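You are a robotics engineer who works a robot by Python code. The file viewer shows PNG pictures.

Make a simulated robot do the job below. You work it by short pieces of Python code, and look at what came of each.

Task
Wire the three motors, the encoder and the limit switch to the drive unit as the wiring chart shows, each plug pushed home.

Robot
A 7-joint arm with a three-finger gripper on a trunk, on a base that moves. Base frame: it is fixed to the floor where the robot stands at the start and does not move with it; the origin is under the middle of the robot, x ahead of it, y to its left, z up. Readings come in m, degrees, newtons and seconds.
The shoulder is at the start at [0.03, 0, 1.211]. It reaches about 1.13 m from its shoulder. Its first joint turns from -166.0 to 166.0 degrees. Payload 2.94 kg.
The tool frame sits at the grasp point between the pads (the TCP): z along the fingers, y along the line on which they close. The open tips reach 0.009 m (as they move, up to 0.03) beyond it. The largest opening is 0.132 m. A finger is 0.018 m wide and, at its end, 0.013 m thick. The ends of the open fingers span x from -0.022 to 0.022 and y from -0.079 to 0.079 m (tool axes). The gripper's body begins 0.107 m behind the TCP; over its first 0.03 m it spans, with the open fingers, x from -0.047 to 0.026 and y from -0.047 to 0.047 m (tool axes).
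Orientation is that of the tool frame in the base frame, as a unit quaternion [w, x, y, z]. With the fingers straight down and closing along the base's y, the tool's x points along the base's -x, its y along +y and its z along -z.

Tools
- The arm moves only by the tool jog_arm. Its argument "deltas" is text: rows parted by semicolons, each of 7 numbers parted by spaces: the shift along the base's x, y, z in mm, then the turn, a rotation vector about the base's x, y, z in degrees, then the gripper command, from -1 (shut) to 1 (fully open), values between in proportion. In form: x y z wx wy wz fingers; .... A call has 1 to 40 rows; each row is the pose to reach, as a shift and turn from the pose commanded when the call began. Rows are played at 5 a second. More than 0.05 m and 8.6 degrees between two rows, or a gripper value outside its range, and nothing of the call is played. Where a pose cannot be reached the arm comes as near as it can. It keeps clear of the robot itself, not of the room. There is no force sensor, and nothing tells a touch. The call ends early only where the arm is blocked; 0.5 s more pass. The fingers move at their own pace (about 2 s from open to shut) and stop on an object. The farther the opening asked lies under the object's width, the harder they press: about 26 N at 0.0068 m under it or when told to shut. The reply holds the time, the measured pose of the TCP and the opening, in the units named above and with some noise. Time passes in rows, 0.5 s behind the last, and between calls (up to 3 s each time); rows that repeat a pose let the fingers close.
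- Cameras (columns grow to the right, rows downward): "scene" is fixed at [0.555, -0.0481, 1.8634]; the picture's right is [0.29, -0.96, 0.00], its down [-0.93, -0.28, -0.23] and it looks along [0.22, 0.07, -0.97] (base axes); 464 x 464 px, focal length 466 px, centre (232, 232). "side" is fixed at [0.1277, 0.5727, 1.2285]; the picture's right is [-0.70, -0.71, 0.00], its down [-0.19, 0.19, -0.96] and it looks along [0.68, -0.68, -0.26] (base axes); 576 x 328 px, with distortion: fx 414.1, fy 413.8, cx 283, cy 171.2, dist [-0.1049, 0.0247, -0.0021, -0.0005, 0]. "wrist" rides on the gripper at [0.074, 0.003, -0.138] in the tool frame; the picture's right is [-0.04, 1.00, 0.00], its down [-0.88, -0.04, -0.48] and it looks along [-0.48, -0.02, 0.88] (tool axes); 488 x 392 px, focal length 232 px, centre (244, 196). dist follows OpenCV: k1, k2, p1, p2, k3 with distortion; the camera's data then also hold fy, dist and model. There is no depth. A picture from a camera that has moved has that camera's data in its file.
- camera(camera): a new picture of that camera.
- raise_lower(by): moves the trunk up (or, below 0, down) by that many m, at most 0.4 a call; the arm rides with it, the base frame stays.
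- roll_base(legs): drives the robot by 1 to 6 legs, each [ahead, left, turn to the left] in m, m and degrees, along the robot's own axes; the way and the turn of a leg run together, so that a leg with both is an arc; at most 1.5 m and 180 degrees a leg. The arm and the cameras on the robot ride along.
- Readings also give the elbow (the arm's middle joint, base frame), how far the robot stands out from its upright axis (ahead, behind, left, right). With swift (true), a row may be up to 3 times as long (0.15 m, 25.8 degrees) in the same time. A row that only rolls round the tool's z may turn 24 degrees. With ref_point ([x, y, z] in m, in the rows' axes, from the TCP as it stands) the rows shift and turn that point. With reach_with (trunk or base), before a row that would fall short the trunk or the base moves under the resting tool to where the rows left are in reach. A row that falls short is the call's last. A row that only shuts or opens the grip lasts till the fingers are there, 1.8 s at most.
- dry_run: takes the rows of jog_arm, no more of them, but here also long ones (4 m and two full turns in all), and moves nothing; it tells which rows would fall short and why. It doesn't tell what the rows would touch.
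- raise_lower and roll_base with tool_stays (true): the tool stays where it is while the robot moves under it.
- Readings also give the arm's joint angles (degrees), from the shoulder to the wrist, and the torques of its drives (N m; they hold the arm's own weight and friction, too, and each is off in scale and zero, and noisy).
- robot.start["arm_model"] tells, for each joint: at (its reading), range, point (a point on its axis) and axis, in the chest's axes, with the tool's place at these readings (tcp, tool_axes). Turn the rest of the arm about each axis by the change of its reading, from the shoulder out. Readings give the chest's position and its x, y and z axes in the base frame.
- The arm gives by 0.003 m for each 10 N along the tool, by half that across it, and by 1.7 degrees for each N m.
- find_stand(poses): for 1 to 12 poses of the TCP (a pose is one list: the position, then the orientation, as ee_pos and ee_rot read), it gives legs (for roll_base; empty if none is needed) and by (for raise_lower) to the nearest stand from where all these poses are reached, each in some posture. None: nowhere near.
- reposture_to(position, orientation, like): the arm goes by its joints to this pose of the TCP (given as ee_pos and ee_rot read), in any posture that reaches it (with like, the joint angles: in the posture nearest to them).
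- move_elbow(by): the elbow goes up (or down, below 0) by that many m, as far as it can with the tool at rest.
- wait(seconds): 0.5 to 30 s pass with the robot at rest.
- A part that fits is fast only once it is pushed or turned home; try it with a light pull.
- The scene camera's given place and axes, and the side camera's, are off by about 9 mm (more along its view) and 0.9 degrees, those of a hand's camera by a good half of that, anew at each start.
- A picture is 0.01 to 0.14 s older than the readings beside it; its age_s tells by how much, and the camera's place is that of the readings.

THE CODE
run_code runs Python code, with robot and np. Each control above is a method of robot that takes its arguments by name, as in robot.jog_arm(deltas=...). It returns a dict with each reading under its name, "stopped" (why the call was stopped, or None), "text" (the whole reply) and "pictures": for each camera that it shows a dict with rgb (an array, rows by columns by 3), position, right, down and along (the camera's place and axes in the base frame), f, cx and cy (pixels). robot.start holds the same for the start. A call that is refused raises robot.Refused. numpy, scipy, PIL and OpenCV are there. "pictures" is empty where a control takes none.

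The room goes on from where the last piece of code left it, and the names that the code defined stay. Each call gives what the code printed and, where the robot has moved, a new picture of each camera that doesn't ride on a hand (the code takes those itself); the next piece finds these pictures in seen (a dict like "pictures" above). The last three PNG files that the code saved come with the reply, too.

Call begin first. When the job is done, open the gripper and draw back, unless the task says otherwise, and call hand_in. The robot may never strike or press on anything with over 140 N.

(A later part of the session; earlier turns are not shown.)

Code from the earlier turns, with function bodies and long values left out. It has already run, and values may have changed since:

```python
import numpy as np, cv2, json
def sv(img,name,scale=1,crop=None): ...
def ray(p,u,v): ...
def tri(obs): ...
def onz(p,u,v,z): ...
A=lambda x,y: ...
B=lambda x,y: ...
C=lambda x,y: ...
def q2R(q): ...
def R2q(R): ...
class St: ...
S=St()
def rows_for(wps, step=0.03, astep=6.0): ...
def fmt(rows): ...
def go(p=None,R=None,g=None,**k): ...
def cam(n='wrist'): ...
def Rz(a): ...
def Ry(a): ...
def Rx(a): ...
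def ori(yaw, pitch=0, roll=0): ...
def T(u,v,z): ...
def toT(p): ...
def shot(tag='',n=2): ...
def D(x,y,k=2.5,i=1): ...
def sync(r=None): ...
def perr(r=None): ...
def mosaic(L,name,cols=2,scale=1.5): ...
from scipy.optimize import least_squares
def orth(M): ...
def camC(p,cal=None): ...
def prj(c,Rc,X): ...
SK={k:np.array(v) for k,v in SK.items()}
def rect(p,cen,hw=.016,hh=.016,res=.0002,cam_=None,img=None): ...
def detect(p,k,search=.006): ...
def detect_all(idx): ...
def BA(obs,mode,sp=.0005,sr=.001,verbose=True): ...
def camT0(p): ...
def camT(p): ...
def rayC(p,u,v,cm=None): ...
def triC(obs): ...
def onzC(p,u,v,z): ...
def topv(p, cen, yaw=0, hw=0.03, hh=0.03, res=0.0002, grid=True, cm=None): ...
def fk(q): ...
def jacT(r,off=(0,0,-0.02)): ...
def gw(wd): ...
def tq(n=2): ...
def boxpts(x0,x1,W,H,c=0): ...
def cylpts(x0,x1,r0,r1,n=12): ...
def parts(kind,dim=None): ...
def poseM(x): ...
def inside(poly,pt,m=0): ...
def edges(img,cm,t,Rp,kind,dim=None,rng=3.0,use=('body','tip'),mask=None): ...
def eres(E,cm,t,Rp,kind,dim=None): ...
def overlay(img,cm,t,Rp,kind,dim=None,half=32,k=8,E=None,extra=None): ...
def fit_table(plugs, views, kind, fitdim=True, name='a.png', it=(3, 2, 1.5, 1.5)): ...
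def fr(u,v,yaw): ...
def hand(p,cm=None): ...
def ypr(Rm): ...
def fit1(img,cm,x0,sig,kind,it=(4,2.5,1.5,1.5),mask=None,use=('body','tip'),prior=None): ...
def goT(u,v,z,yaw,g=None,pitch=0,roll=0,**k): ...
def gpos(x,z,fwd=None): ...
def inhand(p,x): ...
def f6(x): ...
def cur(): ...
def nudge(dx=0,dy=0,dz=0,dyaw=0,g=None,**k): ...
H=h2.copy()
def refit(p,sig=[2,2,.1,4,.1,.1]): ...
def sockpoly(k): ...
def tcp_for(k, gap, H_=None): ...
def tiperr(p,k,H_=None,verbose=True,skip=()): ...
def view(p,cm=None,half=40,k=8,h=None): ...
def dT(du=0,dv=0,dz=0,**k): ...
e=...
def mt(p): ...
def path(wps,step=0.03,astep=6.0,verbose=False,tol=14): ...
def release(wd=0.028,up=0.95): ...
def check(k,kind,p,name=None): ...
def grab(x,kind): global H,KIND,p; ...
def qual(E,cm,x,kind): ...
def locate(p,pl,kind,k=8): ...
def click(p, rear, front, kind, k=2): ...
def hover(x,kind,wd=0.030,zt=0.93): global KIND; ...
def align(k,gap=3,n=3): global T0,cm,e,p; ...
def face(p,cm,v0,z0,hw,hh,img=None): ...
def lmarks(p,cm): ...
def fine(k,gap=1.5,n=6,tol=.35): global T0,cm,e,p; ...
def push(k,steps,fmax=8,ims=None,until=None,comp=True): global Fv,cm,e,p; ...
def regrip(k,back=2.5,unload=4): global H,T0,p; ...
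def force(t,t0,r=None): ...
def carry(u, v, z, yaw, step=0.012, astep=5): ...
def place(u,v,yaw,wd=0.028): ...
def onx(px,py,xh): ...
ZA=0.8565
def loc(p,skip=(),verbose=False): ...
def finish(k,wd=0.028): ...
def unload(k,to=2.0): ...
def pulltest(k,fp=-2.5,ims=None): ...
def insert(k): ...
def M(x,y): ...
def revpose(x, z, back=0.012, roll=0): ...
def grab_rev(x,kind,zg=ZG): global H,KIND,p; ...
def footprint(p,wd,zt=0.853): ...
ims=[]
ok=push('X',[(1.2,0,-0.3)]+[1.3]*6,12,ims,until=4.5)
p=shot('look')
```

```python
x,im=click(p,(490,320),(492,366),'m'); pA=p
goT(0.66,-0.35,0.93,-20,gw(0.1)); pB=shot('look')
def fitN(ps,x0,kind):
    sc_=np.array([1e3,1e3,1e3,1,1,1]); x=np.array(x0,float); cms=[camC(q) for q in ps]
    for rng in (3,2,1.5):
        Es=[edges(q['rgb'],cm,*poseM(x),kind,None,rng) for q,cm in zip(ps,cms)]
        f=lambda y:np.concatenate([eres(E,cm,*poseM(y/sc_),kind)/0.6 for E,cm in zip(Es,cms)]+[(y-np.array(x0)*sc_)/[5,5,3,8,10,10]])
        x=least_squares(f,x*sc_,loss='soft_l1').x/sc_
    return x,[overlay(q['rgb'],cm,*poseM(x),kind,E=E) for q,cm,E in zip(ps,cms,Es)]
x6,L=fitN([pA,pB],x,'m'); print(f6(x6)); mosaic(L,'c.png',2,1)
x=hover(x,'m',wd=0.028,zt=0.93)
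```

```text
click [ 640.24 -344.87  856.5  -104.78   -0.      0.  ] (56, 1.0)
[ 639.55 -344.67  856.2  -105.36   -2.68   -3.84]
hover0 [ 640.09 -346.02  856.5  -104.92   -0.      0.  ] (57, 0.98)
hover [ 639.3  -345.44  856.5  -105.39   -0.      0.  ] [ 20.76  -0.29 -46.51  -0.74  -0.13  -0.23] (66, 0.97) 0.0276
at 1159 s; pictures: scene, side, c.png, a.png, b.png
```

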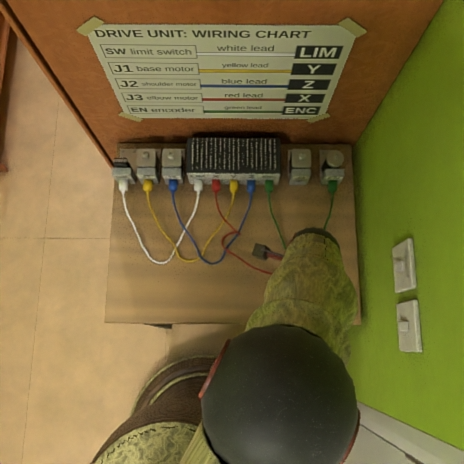

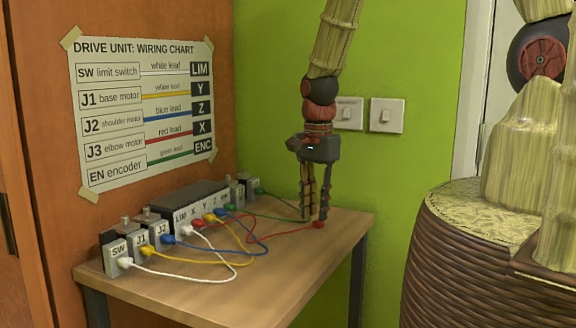

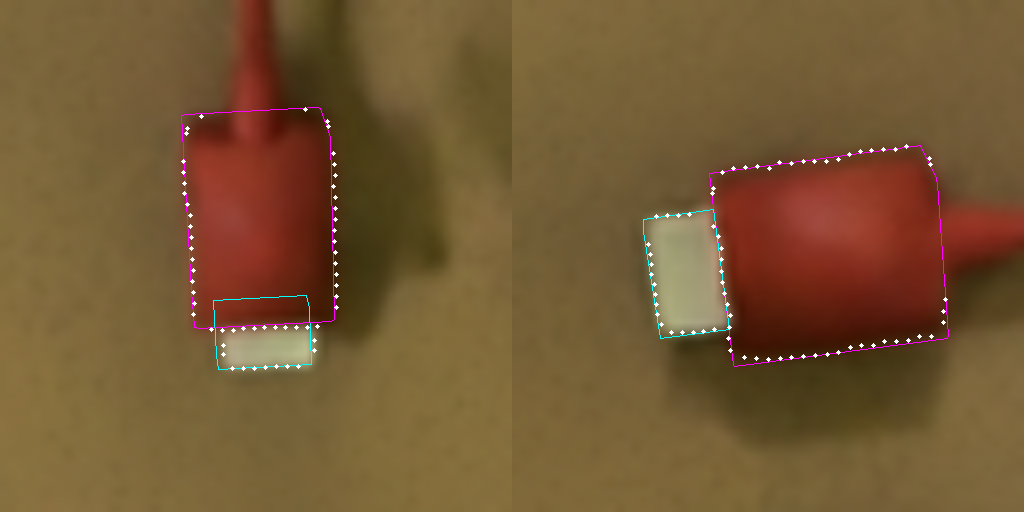

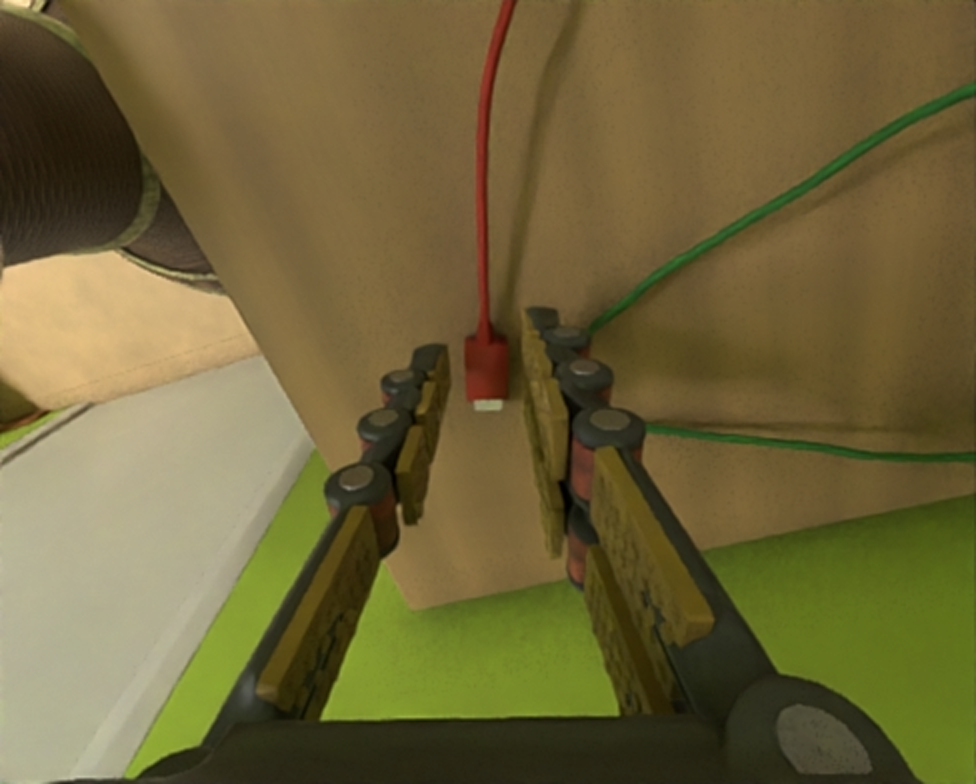

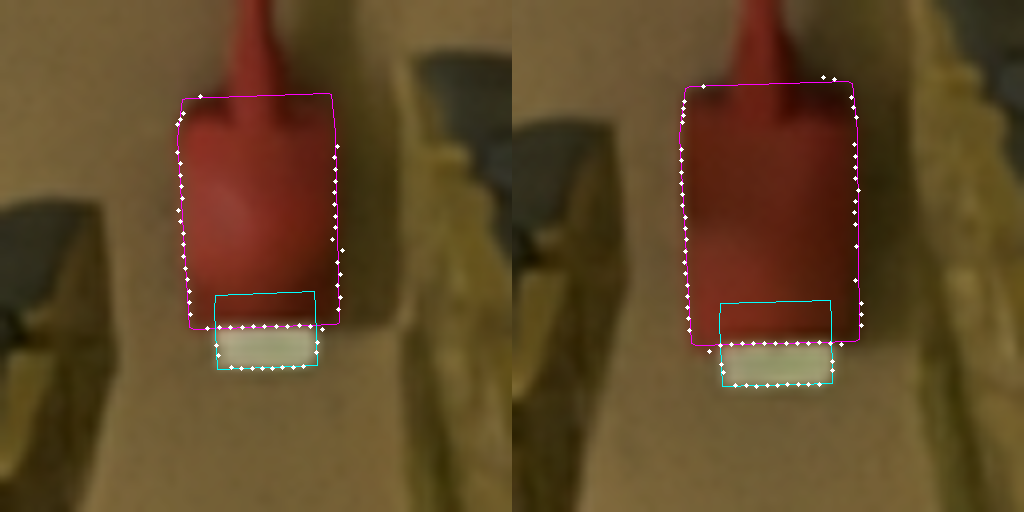

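```python
grab(x,'m'); assert abs(S.last['gripper_width']-0.018)<0.001
H[3]+=0.3
carry(0.645,-0.35,ZA+0.07,-100); carry(0.71,-0.37,ZA+0.08,-65); carry(0.79,-0.36,ZA+0.07,-20); carry(0.83,-0.348,ZA+0.05,0)
align('J3',n=1); fine('J3')
```

```text
down [ 639.32 -345.6   856.5  -104.96   -0.      0.  ] [ 21.89   0.7  -24.61   0.29  -0.08  -0.22] F [0.2 0.5 0.6]
down [ 640.09 -346.23  856.5  -105.45   -0.      0.  ] [ 22.76  -0.07 -24.57  -0.26  -0.12  -0.24] F [0.2 0.5 0.1]
down [ 640.15 -345.57  856.5  -104.88   -0.     -0.  ] [ 23.51   0.49 -24.01   0.31  -0.06  -0.22] F [0.3 0.4 0.1]
closed [ 23.06  -0.13 -24.01  -1.06  -0.06  -0.22] z from this view -0.0252 0.0181
lift [ 23.55  -0.13 -24.63  -1.09  -0.05  -0.23] 0.0181
H [ 23.3   -0.13 -24.61  -1.07  -0.06  -0.22]
pre [ 23.62  -0.34 -24.62  -1.23  -0.05  -0.22] 0.0181
loc [-0.38  0.48 -1.29  0.1   0.03 -0.12] J3(-0.2,0.0) L-417(0.1,-0.2) L-429(0.0,-0.2) L-270(0.2,0.1) L-238(-0.0,0.1) L-198(-0.1,-0.0)
tip-socket [-16.27  -1.15  -1.18] ypr [-0.35  0.14  0.15] cmd err [-1.19 -1.12 -1.08]
loc [ 0.09  0.66 -1.17  0.05  0.02 -0.14] L-417(0.1,-0.1) L-429(0.1,-0.2) L-344(-0.1,0.0) L-270(0.1,0.0) L-286(0.1,0.1) L-238(0.1,0.2) L-198(-0.2,-0.1)
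tip-socket [-3.59  0.81 -0.54] ypr [0.15 0.2  0.12] cmd err [-1.75 -0.57 -1.6 ]
inhand [ 23.65  -0.25 -24.62  -0.94  -0.06  -0.22]
fine [-3.56  0.8  -0.52] [0.14 0.19 0.12]
fine [-2.37 -0.05  0.69] [0.12 0.19 0.14]
fine [-2.1   0.09  0.1 ] [0.12 0.19 0.12]
at 1191 s; pictures: scene, side, b.png, a.png, c.png
```

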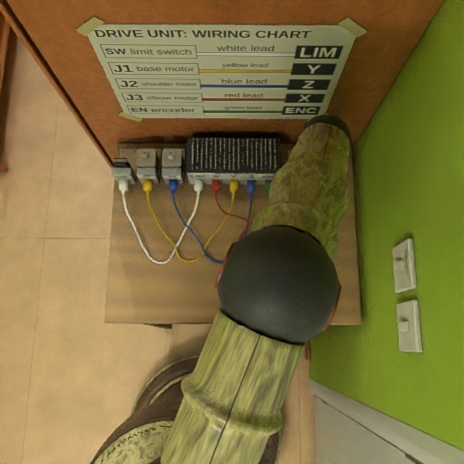

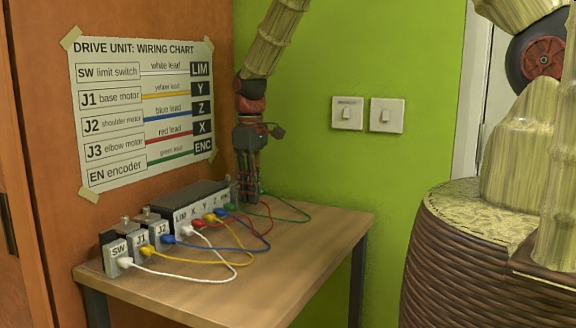

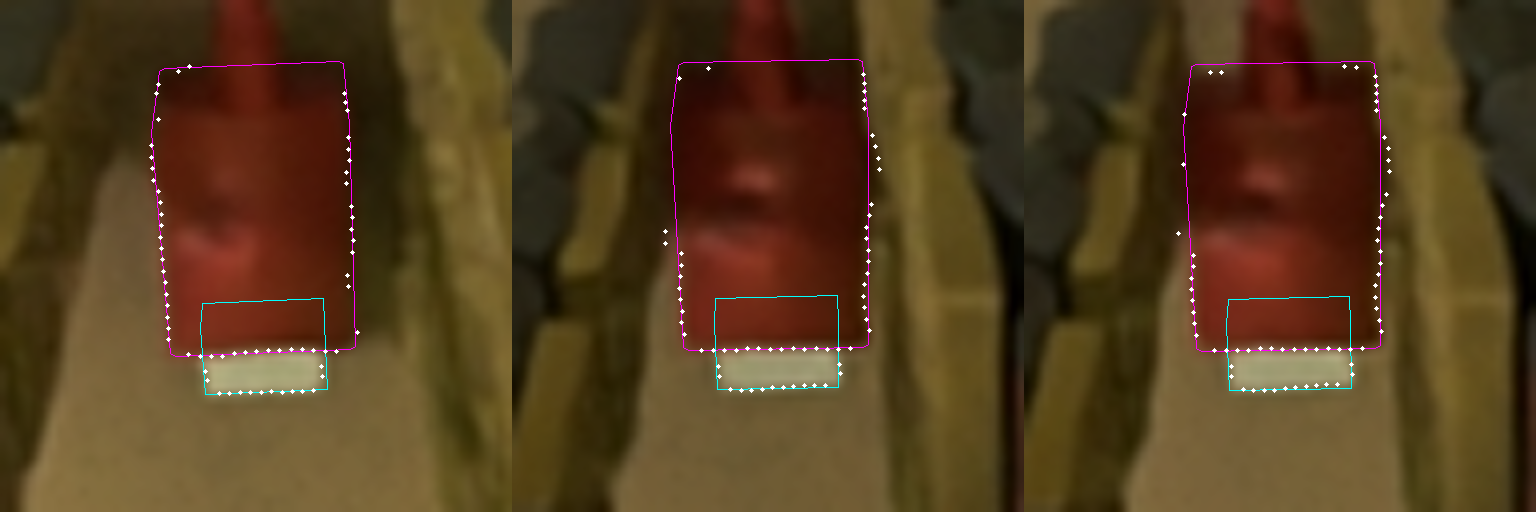

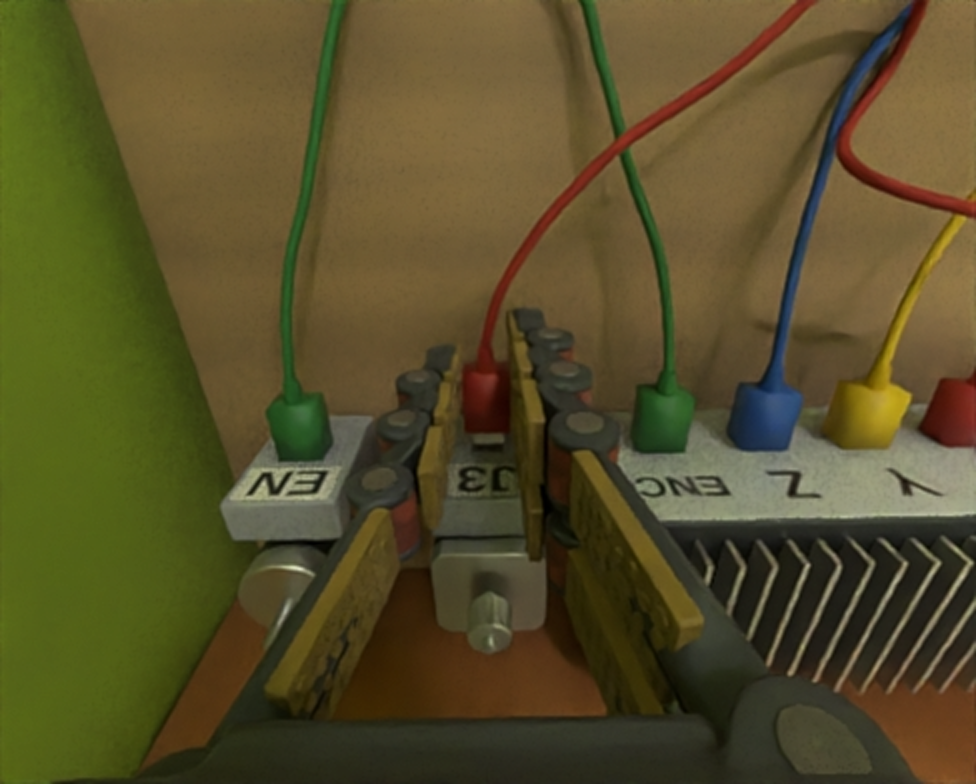

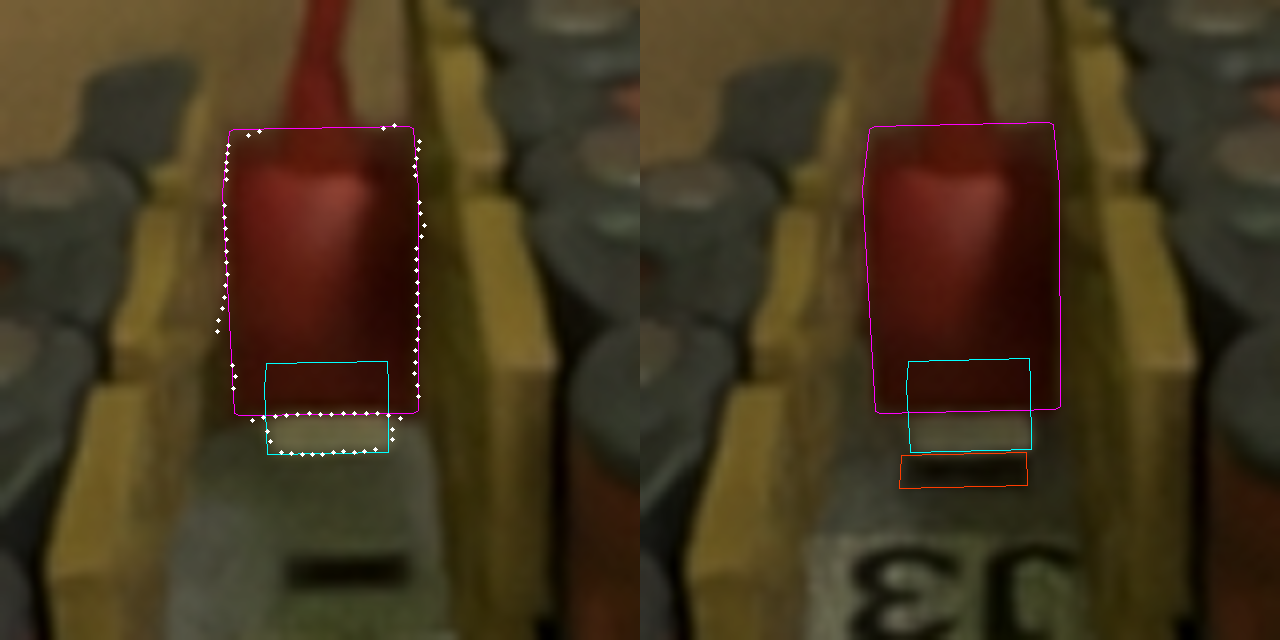

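```python
ok=insert('J3')
print(ok)
```

```text
tip [-0.93  0.25  0.18] ypr [0.1 0.2 0.1] F [-0.1  0.1  0.7] cmd [ 836.4 -347.6  905.1] h [23.42 -0.18 -0.88] w 0.0181
tip [-0.02  0.31  0.14] ypr [0.1 0.2 0.1] F [1.5 0.3 1.4] cmd [ 837.6 -347.8  905. ] h [23.34 -0.16 -0.91] w 0.0181
tip [0.96 0.37 0.15] ypr [0.2 0.3 0.2] F [2.8 0.5 1.3] cmd [ 838.8 -347.8  905. ] h [23.29 -0.22 -1.  ] w 0.0181
tip [1.11 0.34 0.09] ypr [0.2 0.4 0.2] F [3.4 0.4 1.2] cmd [ 840.  -347.8  905. ] h [23.44 -0.21 -1.  ] w 0.0181
tip [1.58 0.39 0.19] ypr [0.1 0.5 0.2] F [5.2 0.4 1.2] cmd [ 841.2 -347.8  905. ] h [23.53 -0.31 -1.21] w 0.0181
tip [2.22 0.44 0.2 ] ypr [0.1 0.6 0.2] F [6.  0.5 1. ] cmd [ 842.4 -347.8  905. ] h [23.4  -0.37 -1.45] w 0.0181
tip [2.93 0.37 0.12] ypr [0.2 0.5 0.3] F [ 7.7 -1.1 -1. ] cmd [ 843.9 -347.8  905. ] h [23.48 -0.27 -1.26] w 0.0181
tip [3.46 0.39 0.08] ypr [0.2 0.8 0.3] F [9.2 0.6 0.8] cmd [ 845.4 -347.7  905.1] h [25.02 -0.22 -0.68] w 0.0181
tip [6.07 0.44 0.15] ypr [0.1 0.6 0.2] F [6.9 0.3 1.2] cmd [ 846.9 -347.7  905. ] h [24.64 -0.36 -1.19] w 0.0181
tip [7.58 0.39 0.14] ypr [0.2 0.6 0.2] F [ 8.3 -0.  -0.3] cmd [ 848.4 -347.8  904.9] h [23.57 -0.52 -1.78] w 0.0181
tip [7.61 0.38 0.  ] ypr [0.2 0.6 0.3] F [10.9  0.1 -0.2] cmd [ 849.9 -347.8  904.9] h [23.59 -0.51 -1.75] w 0.0181
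tip [ 7.75  0.44 -0.49] ypr [0.2 1.  0.3] F [14.7 -0.  -0.4] cmd [ 851.4 -347.8  904.9] h [23.61 -0.29 -1.1 ] w 0.0181
tip [ 7.81  0.42 -0.68] ypr [0.2 1.2 0.3] F [16.8  0.3 -1.1] cmd [ 852.9 -347.8  905. ] h [23.6  -0.33 -1.04] w 0.0181
tip [ 7.8   0.43 -0.69] ypr [0.2 0.8 0.3] F [ 9.3 -0.3  0.2] cmd [ 848.9 -347.8  905. ] h [23.64 -0.25 -0.96] w 0.0181
tip [ 7.75  0.42 -0.66] ypr [0.2 0.6 0.2] F [3.2 0.4 1.5] cmd [ 846.3 -347.8  905. ] h [23.7  -0.27 -1.01] w 0.0181
tip [ 7.75  0.43 -0.57] ypr [0.1 0.3 0.1] F [1.1 0.4 1.3] cmd [ 845.  -347.8  905. ] h [23.68 -0.36 -1.2 ] w 0.0181
tip [ 7.71  0.43 -0.53] ypr [0.2 0.2 0.1] F [-2.   0.6  1. ] cmd [ 844.2 -347.8  905. ] h [23.72 -0.34 -1.09] w 0.0181
tip [ 7.68  0.44 -0.49] ypr [0.2 0.2 0.1] F [-2.5  0.5  0.9] cmd [ 843.5 -347.8  905. ] h [23.73 -0.31 -0.98] w 0.0181
depth pushed 7.81 under pull 7.68 of 7.9
tip [ 7.71  0.43 -0.51] ypr [0.1 0.3 0.1] F [2.4 0.5 1.4] cmd [ 846.5 -347.8  905. ] h [23.74 -0.22 -0.84] w 0.0181
tip [ 7.75  0.43 -0.58] ypr [0.2 0.7 0.3] F [9.7 0.4 1.8] cmd [ 849.5 -347.8  905. ] h [23.71 -0.19 -0.77] w 0.0181
tip [ 7.81  0.48 -0.62] ypr [0.1 1.  0.2] F [14.3  0.6  1.2] cmd [ 851.5 -347.8  905. ] h [23.62 -0.3  -0.98] w 0.0181
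tip [ 7.82  0.44 -0.63] ypr [0.2 0.7 0.2] F [6.4 0.3 1.6] cmd [ 847.5 -347.8  905. ] h [23.65 -0.32 -1.06] w 0.0181
tip [ 7.74  0.43 -0.58] ypr [0.2 0.4 0.2] F [1.5 0.4 2. ] cmd [ 845.8 -347.8  905. ] h [23.71 -0.39 -1.28] w 0.0181
True
at 1225 s; pictures: scene, side, a.png
```

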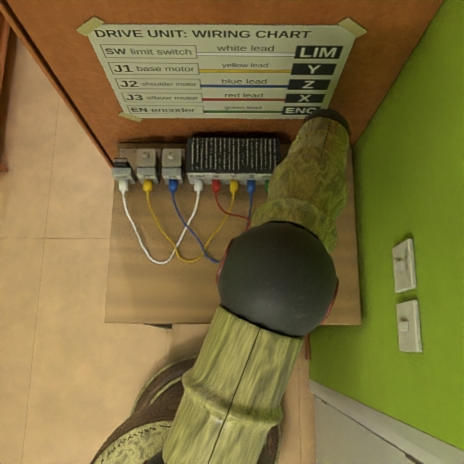

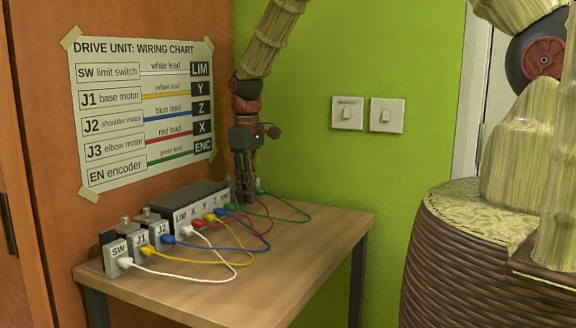

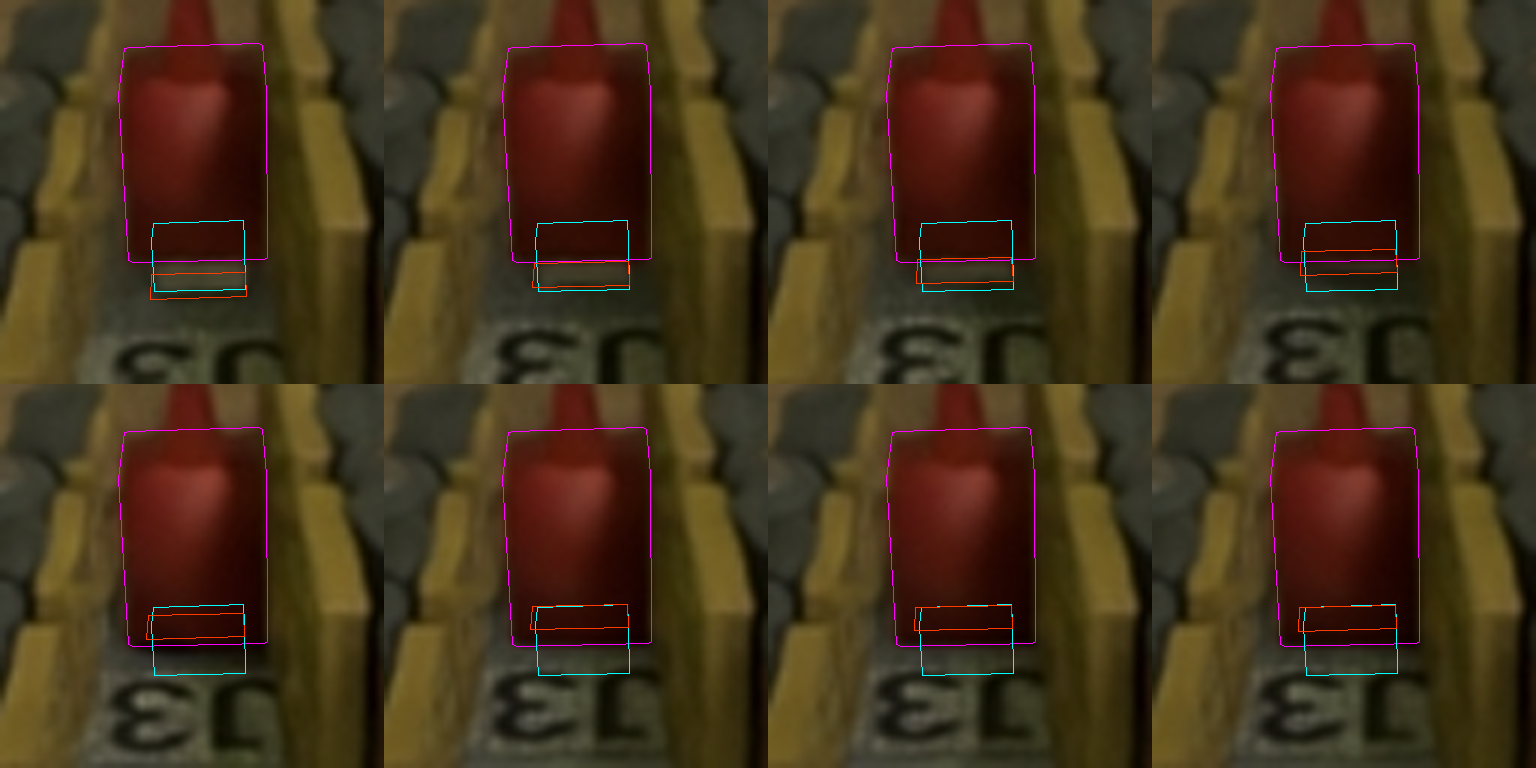

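```python
p=finish('J3',0.027)
```

```text
J3 body front - socket [ 0.48 -0.49 -0.  ] [-1. -0.  0.]
at 1230 s; pictures: scene, side, b.png
```

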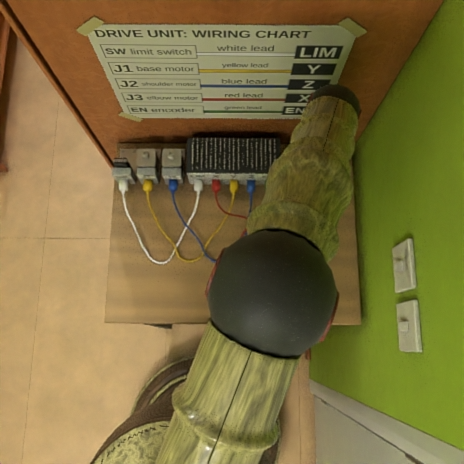

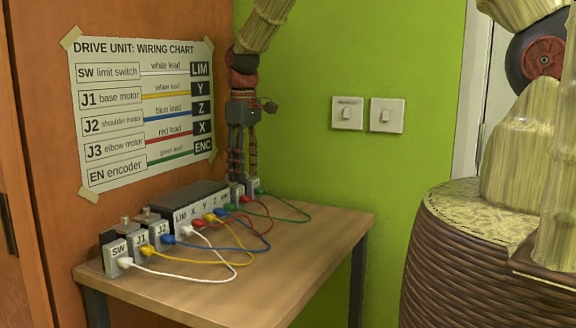

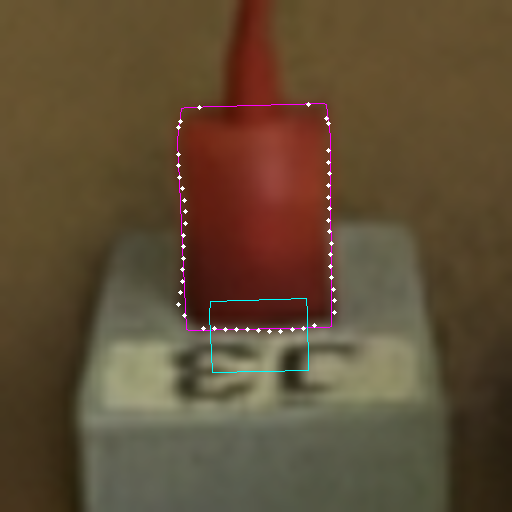

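```python
print(cur())
```

```text
[ 0.855  -0.3481  0.965  -0.    ]
at 1230 s; pictures: none, as the robot has not moved
```

```python
kinds={'SW':'w','LIM':'w','EN':'g','ENC':'g'}
ims=[];full=[]
for k in ['EN','J3','ENC','Z','Y','X','LIM','J2','J1','SW']:
    v=max(SK[k][1],-0.405)
    goT(0.855,v,0.965,0,gw(0.06)); p=shot()
    full.append(p['rgb'])
    try:
        im=check(k,kinds.get(k,'m'),p); ims.append(cv2.resize(np.asarray(im),(384,384)))
    except Exception as e: print(k,e)
mosaic(ims,'a.png',cols=5,scale=1)
mosaic([full[0],full[3],full[6],full[8]],'b.png',cols=2,scale=1.5)
```

```text
EN body front - socket [ 0.18 -0.12  0.  ] [-0.5  0.   0. ]
J3 body front - socket [ 0.05 -0.25 -0.  ] [-0.9 -0.  -0. ]
ENC body front - socket [-0.15 -0.37 -0.  ] [-1.1 -0.   0. ]
Z body front - socket [-0.1  -0.57 -0.  ] [-1.2 -0.   0. ]
Y body front - socket [ 0.4  -0.92 -0.  ] [-1.7 -0.   0. ]
X body front - socket [ 0.42 -0.04  0.  ] [-0.2  0.  -0. ]
LIM body front - socket [ 0.66 -0.12  0.  ] [ 0.1  0.  -0. ]
J2 body front - socket [ 0.33 -0.36 -0.  ] [ 0.9 -0.  -0. ]
J1 body front - socket [ 0.32 -0.43 -0.  ] [-0.3 -0.   0. ]
SW body front - socket [ 1.27 -0.   -0.  ] [-0.4  0.   0. ]
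at 1250 s; pictures: scene, side, a.png, b.png
```

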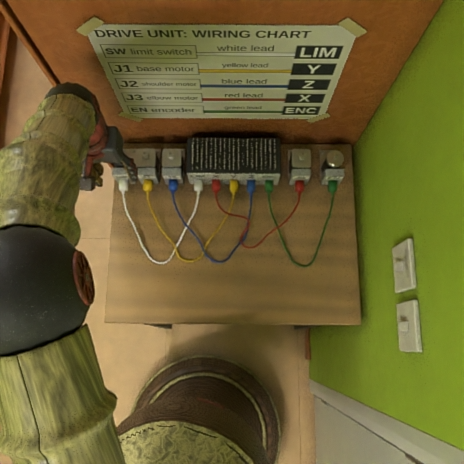

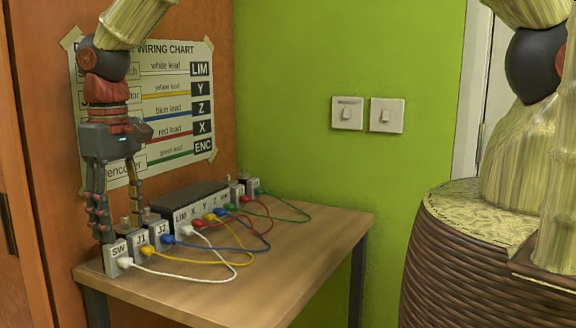

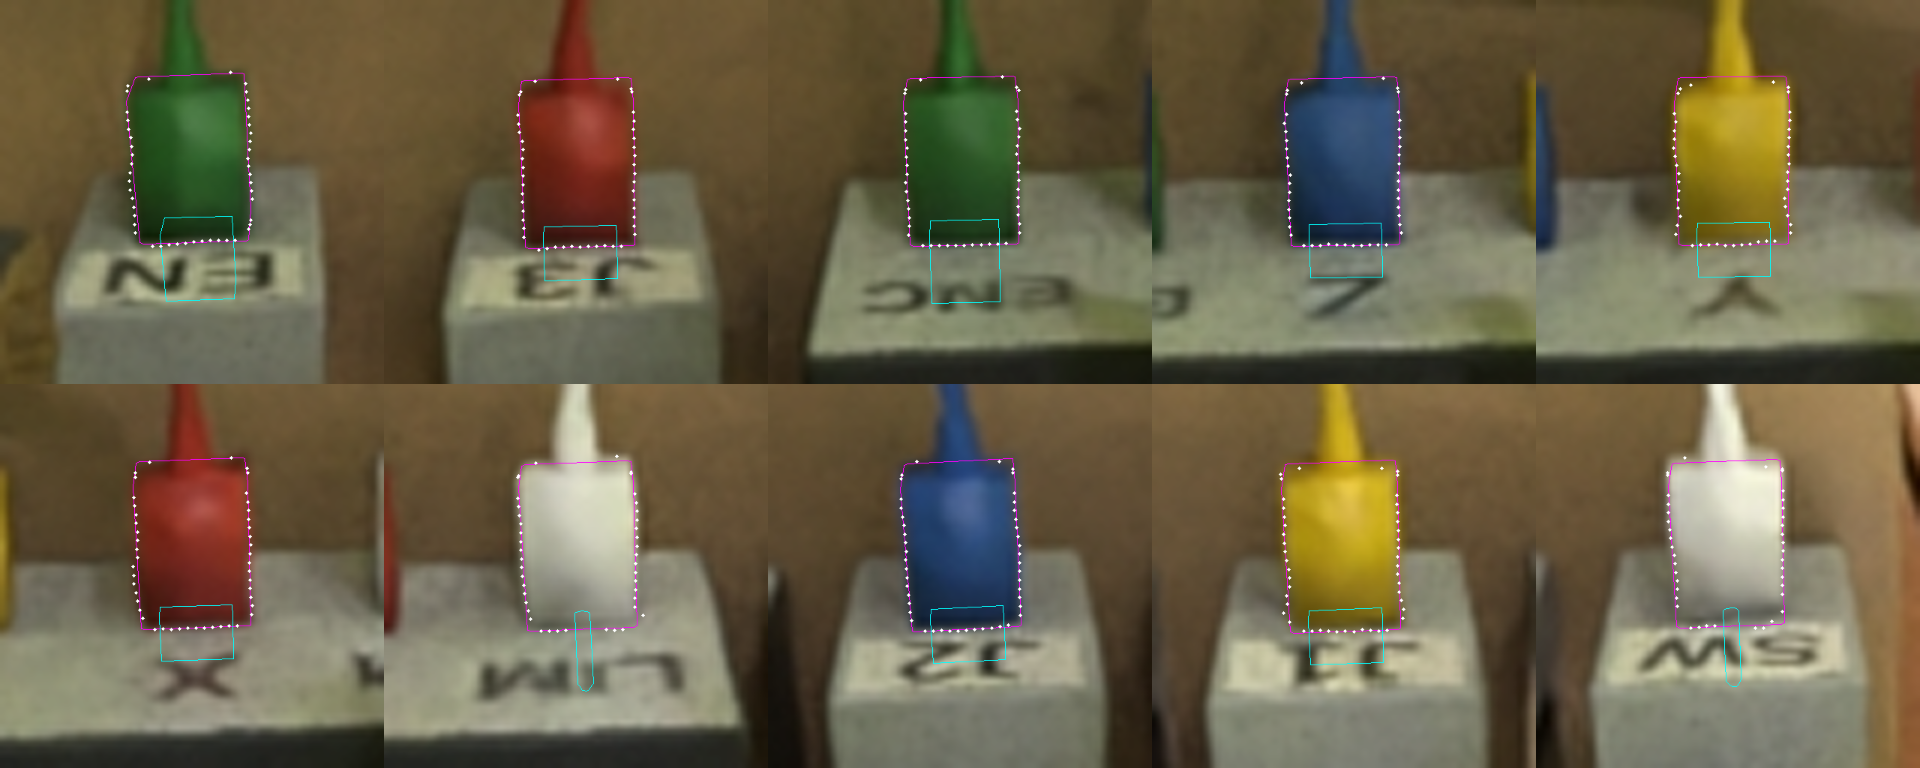

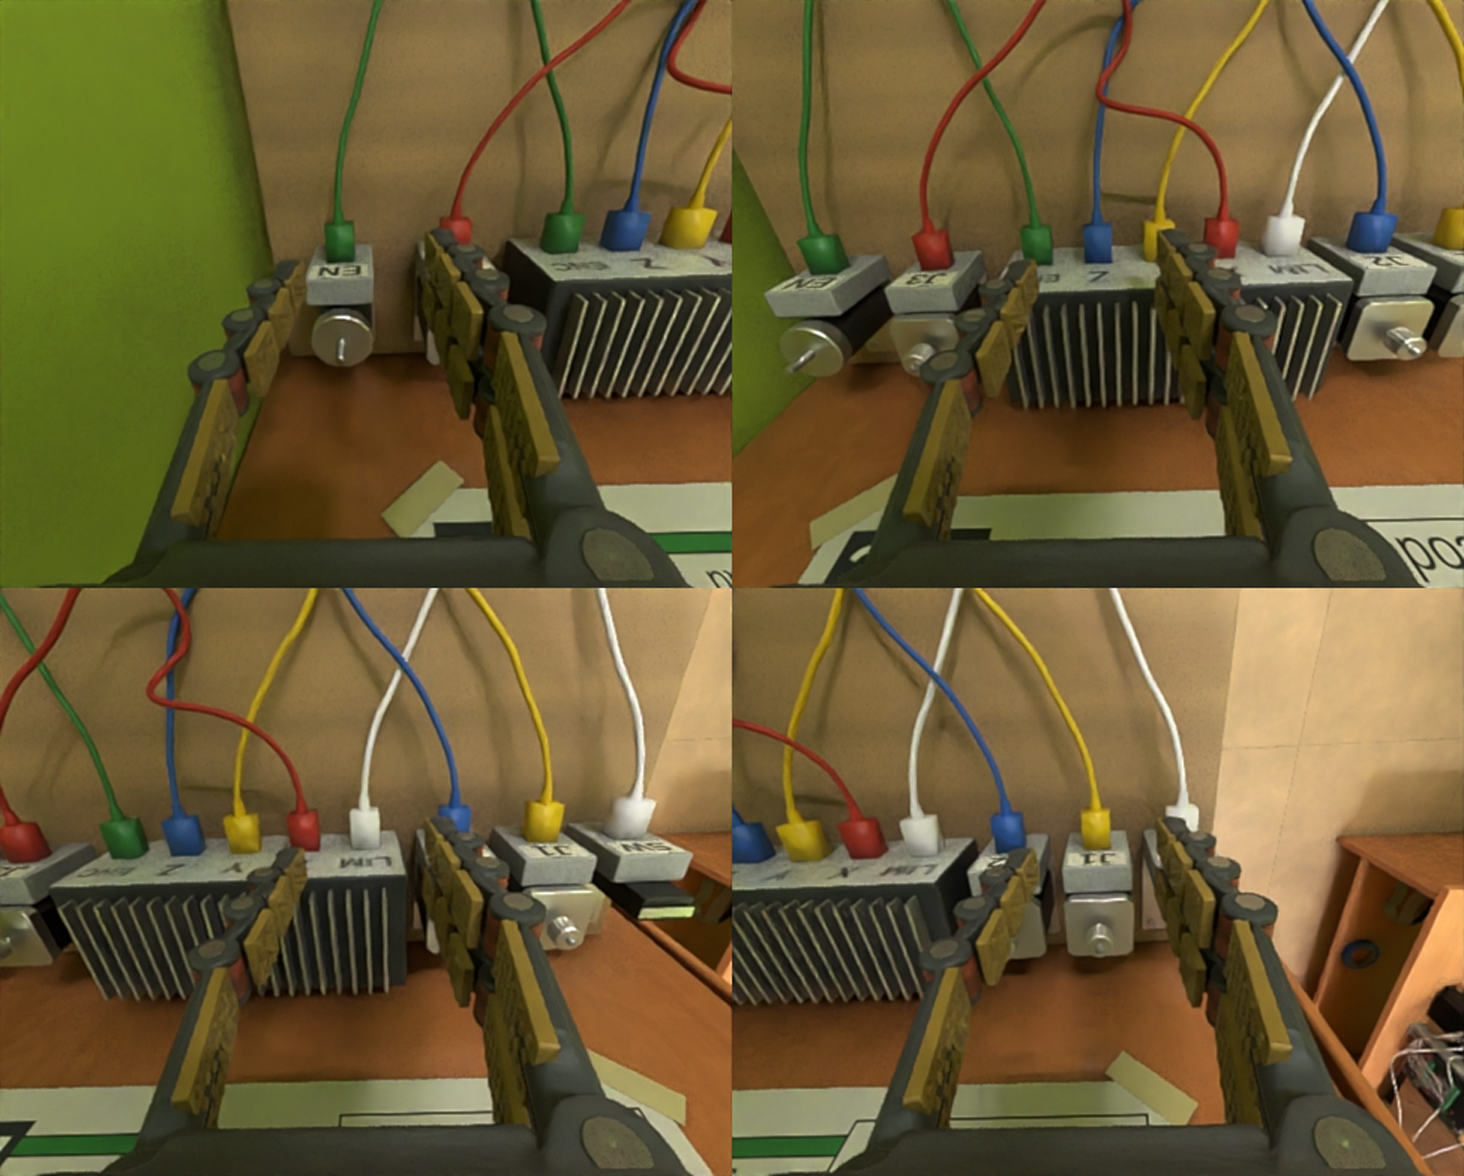

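```python
goT(0.80,0.05,1.03,0,gw(0.06))
goT(0.62,0.05,1.10,0,1.0)
robot.wait(seconds=3)
s=robot.camera(camera='scene')['pictures']['scene']; d=robot.camera(camera='side')['pictures']['side']
sv(s,'a.png',3.5,crop=(80,10,380,330)); sv(d,'b.png',4,crop=(60,20,390,310)); print(cur())
```

```text
[0.62 0.05 1.1  0.  ]
at 1257 s; pictures: scene, side, a.png, b.png
```

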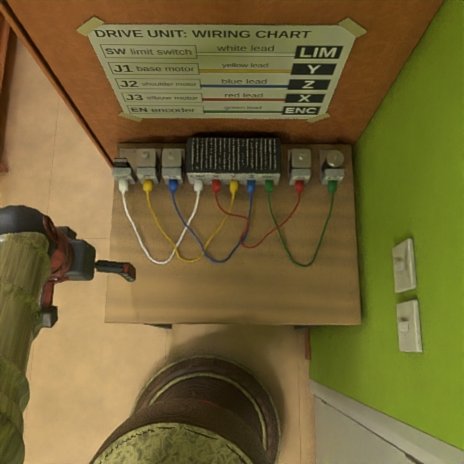

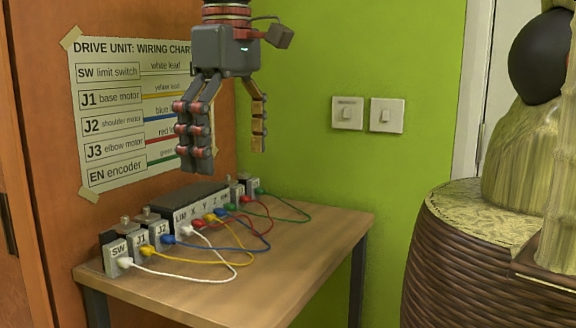

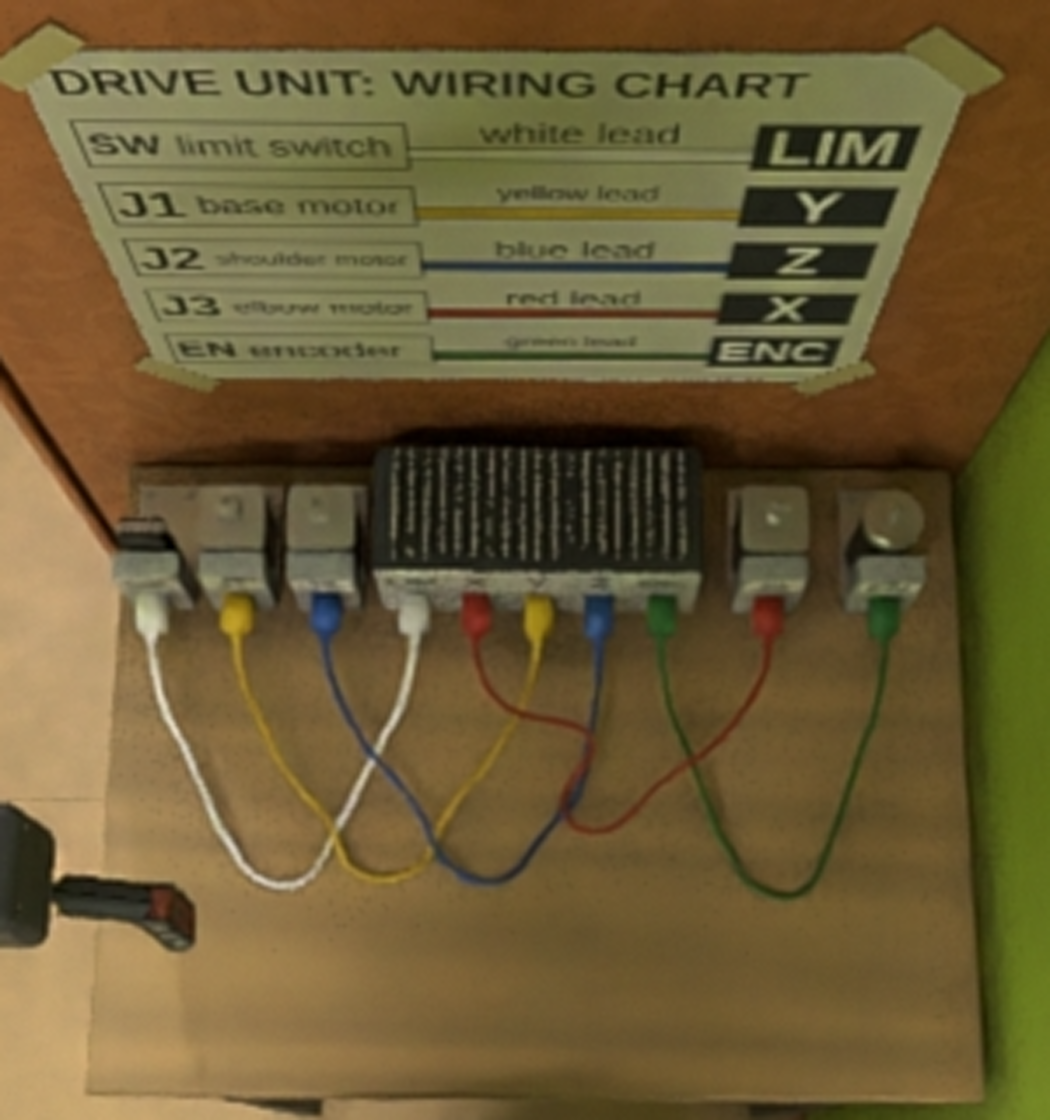

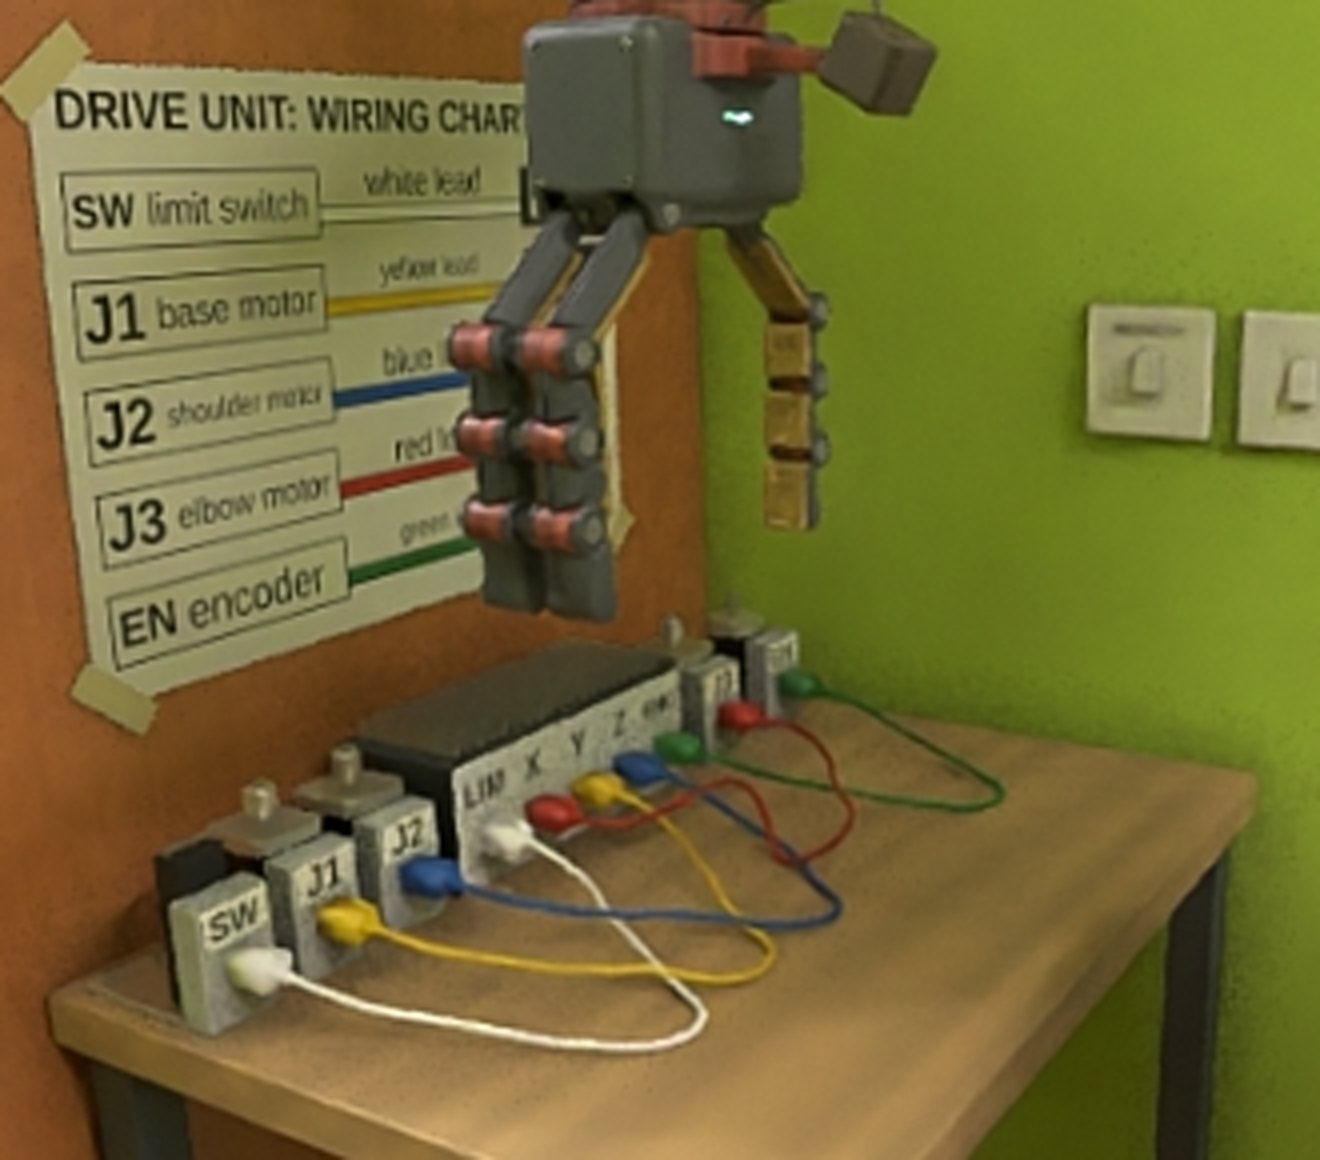

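Request:
hand_in()

```text
Handed in.
```

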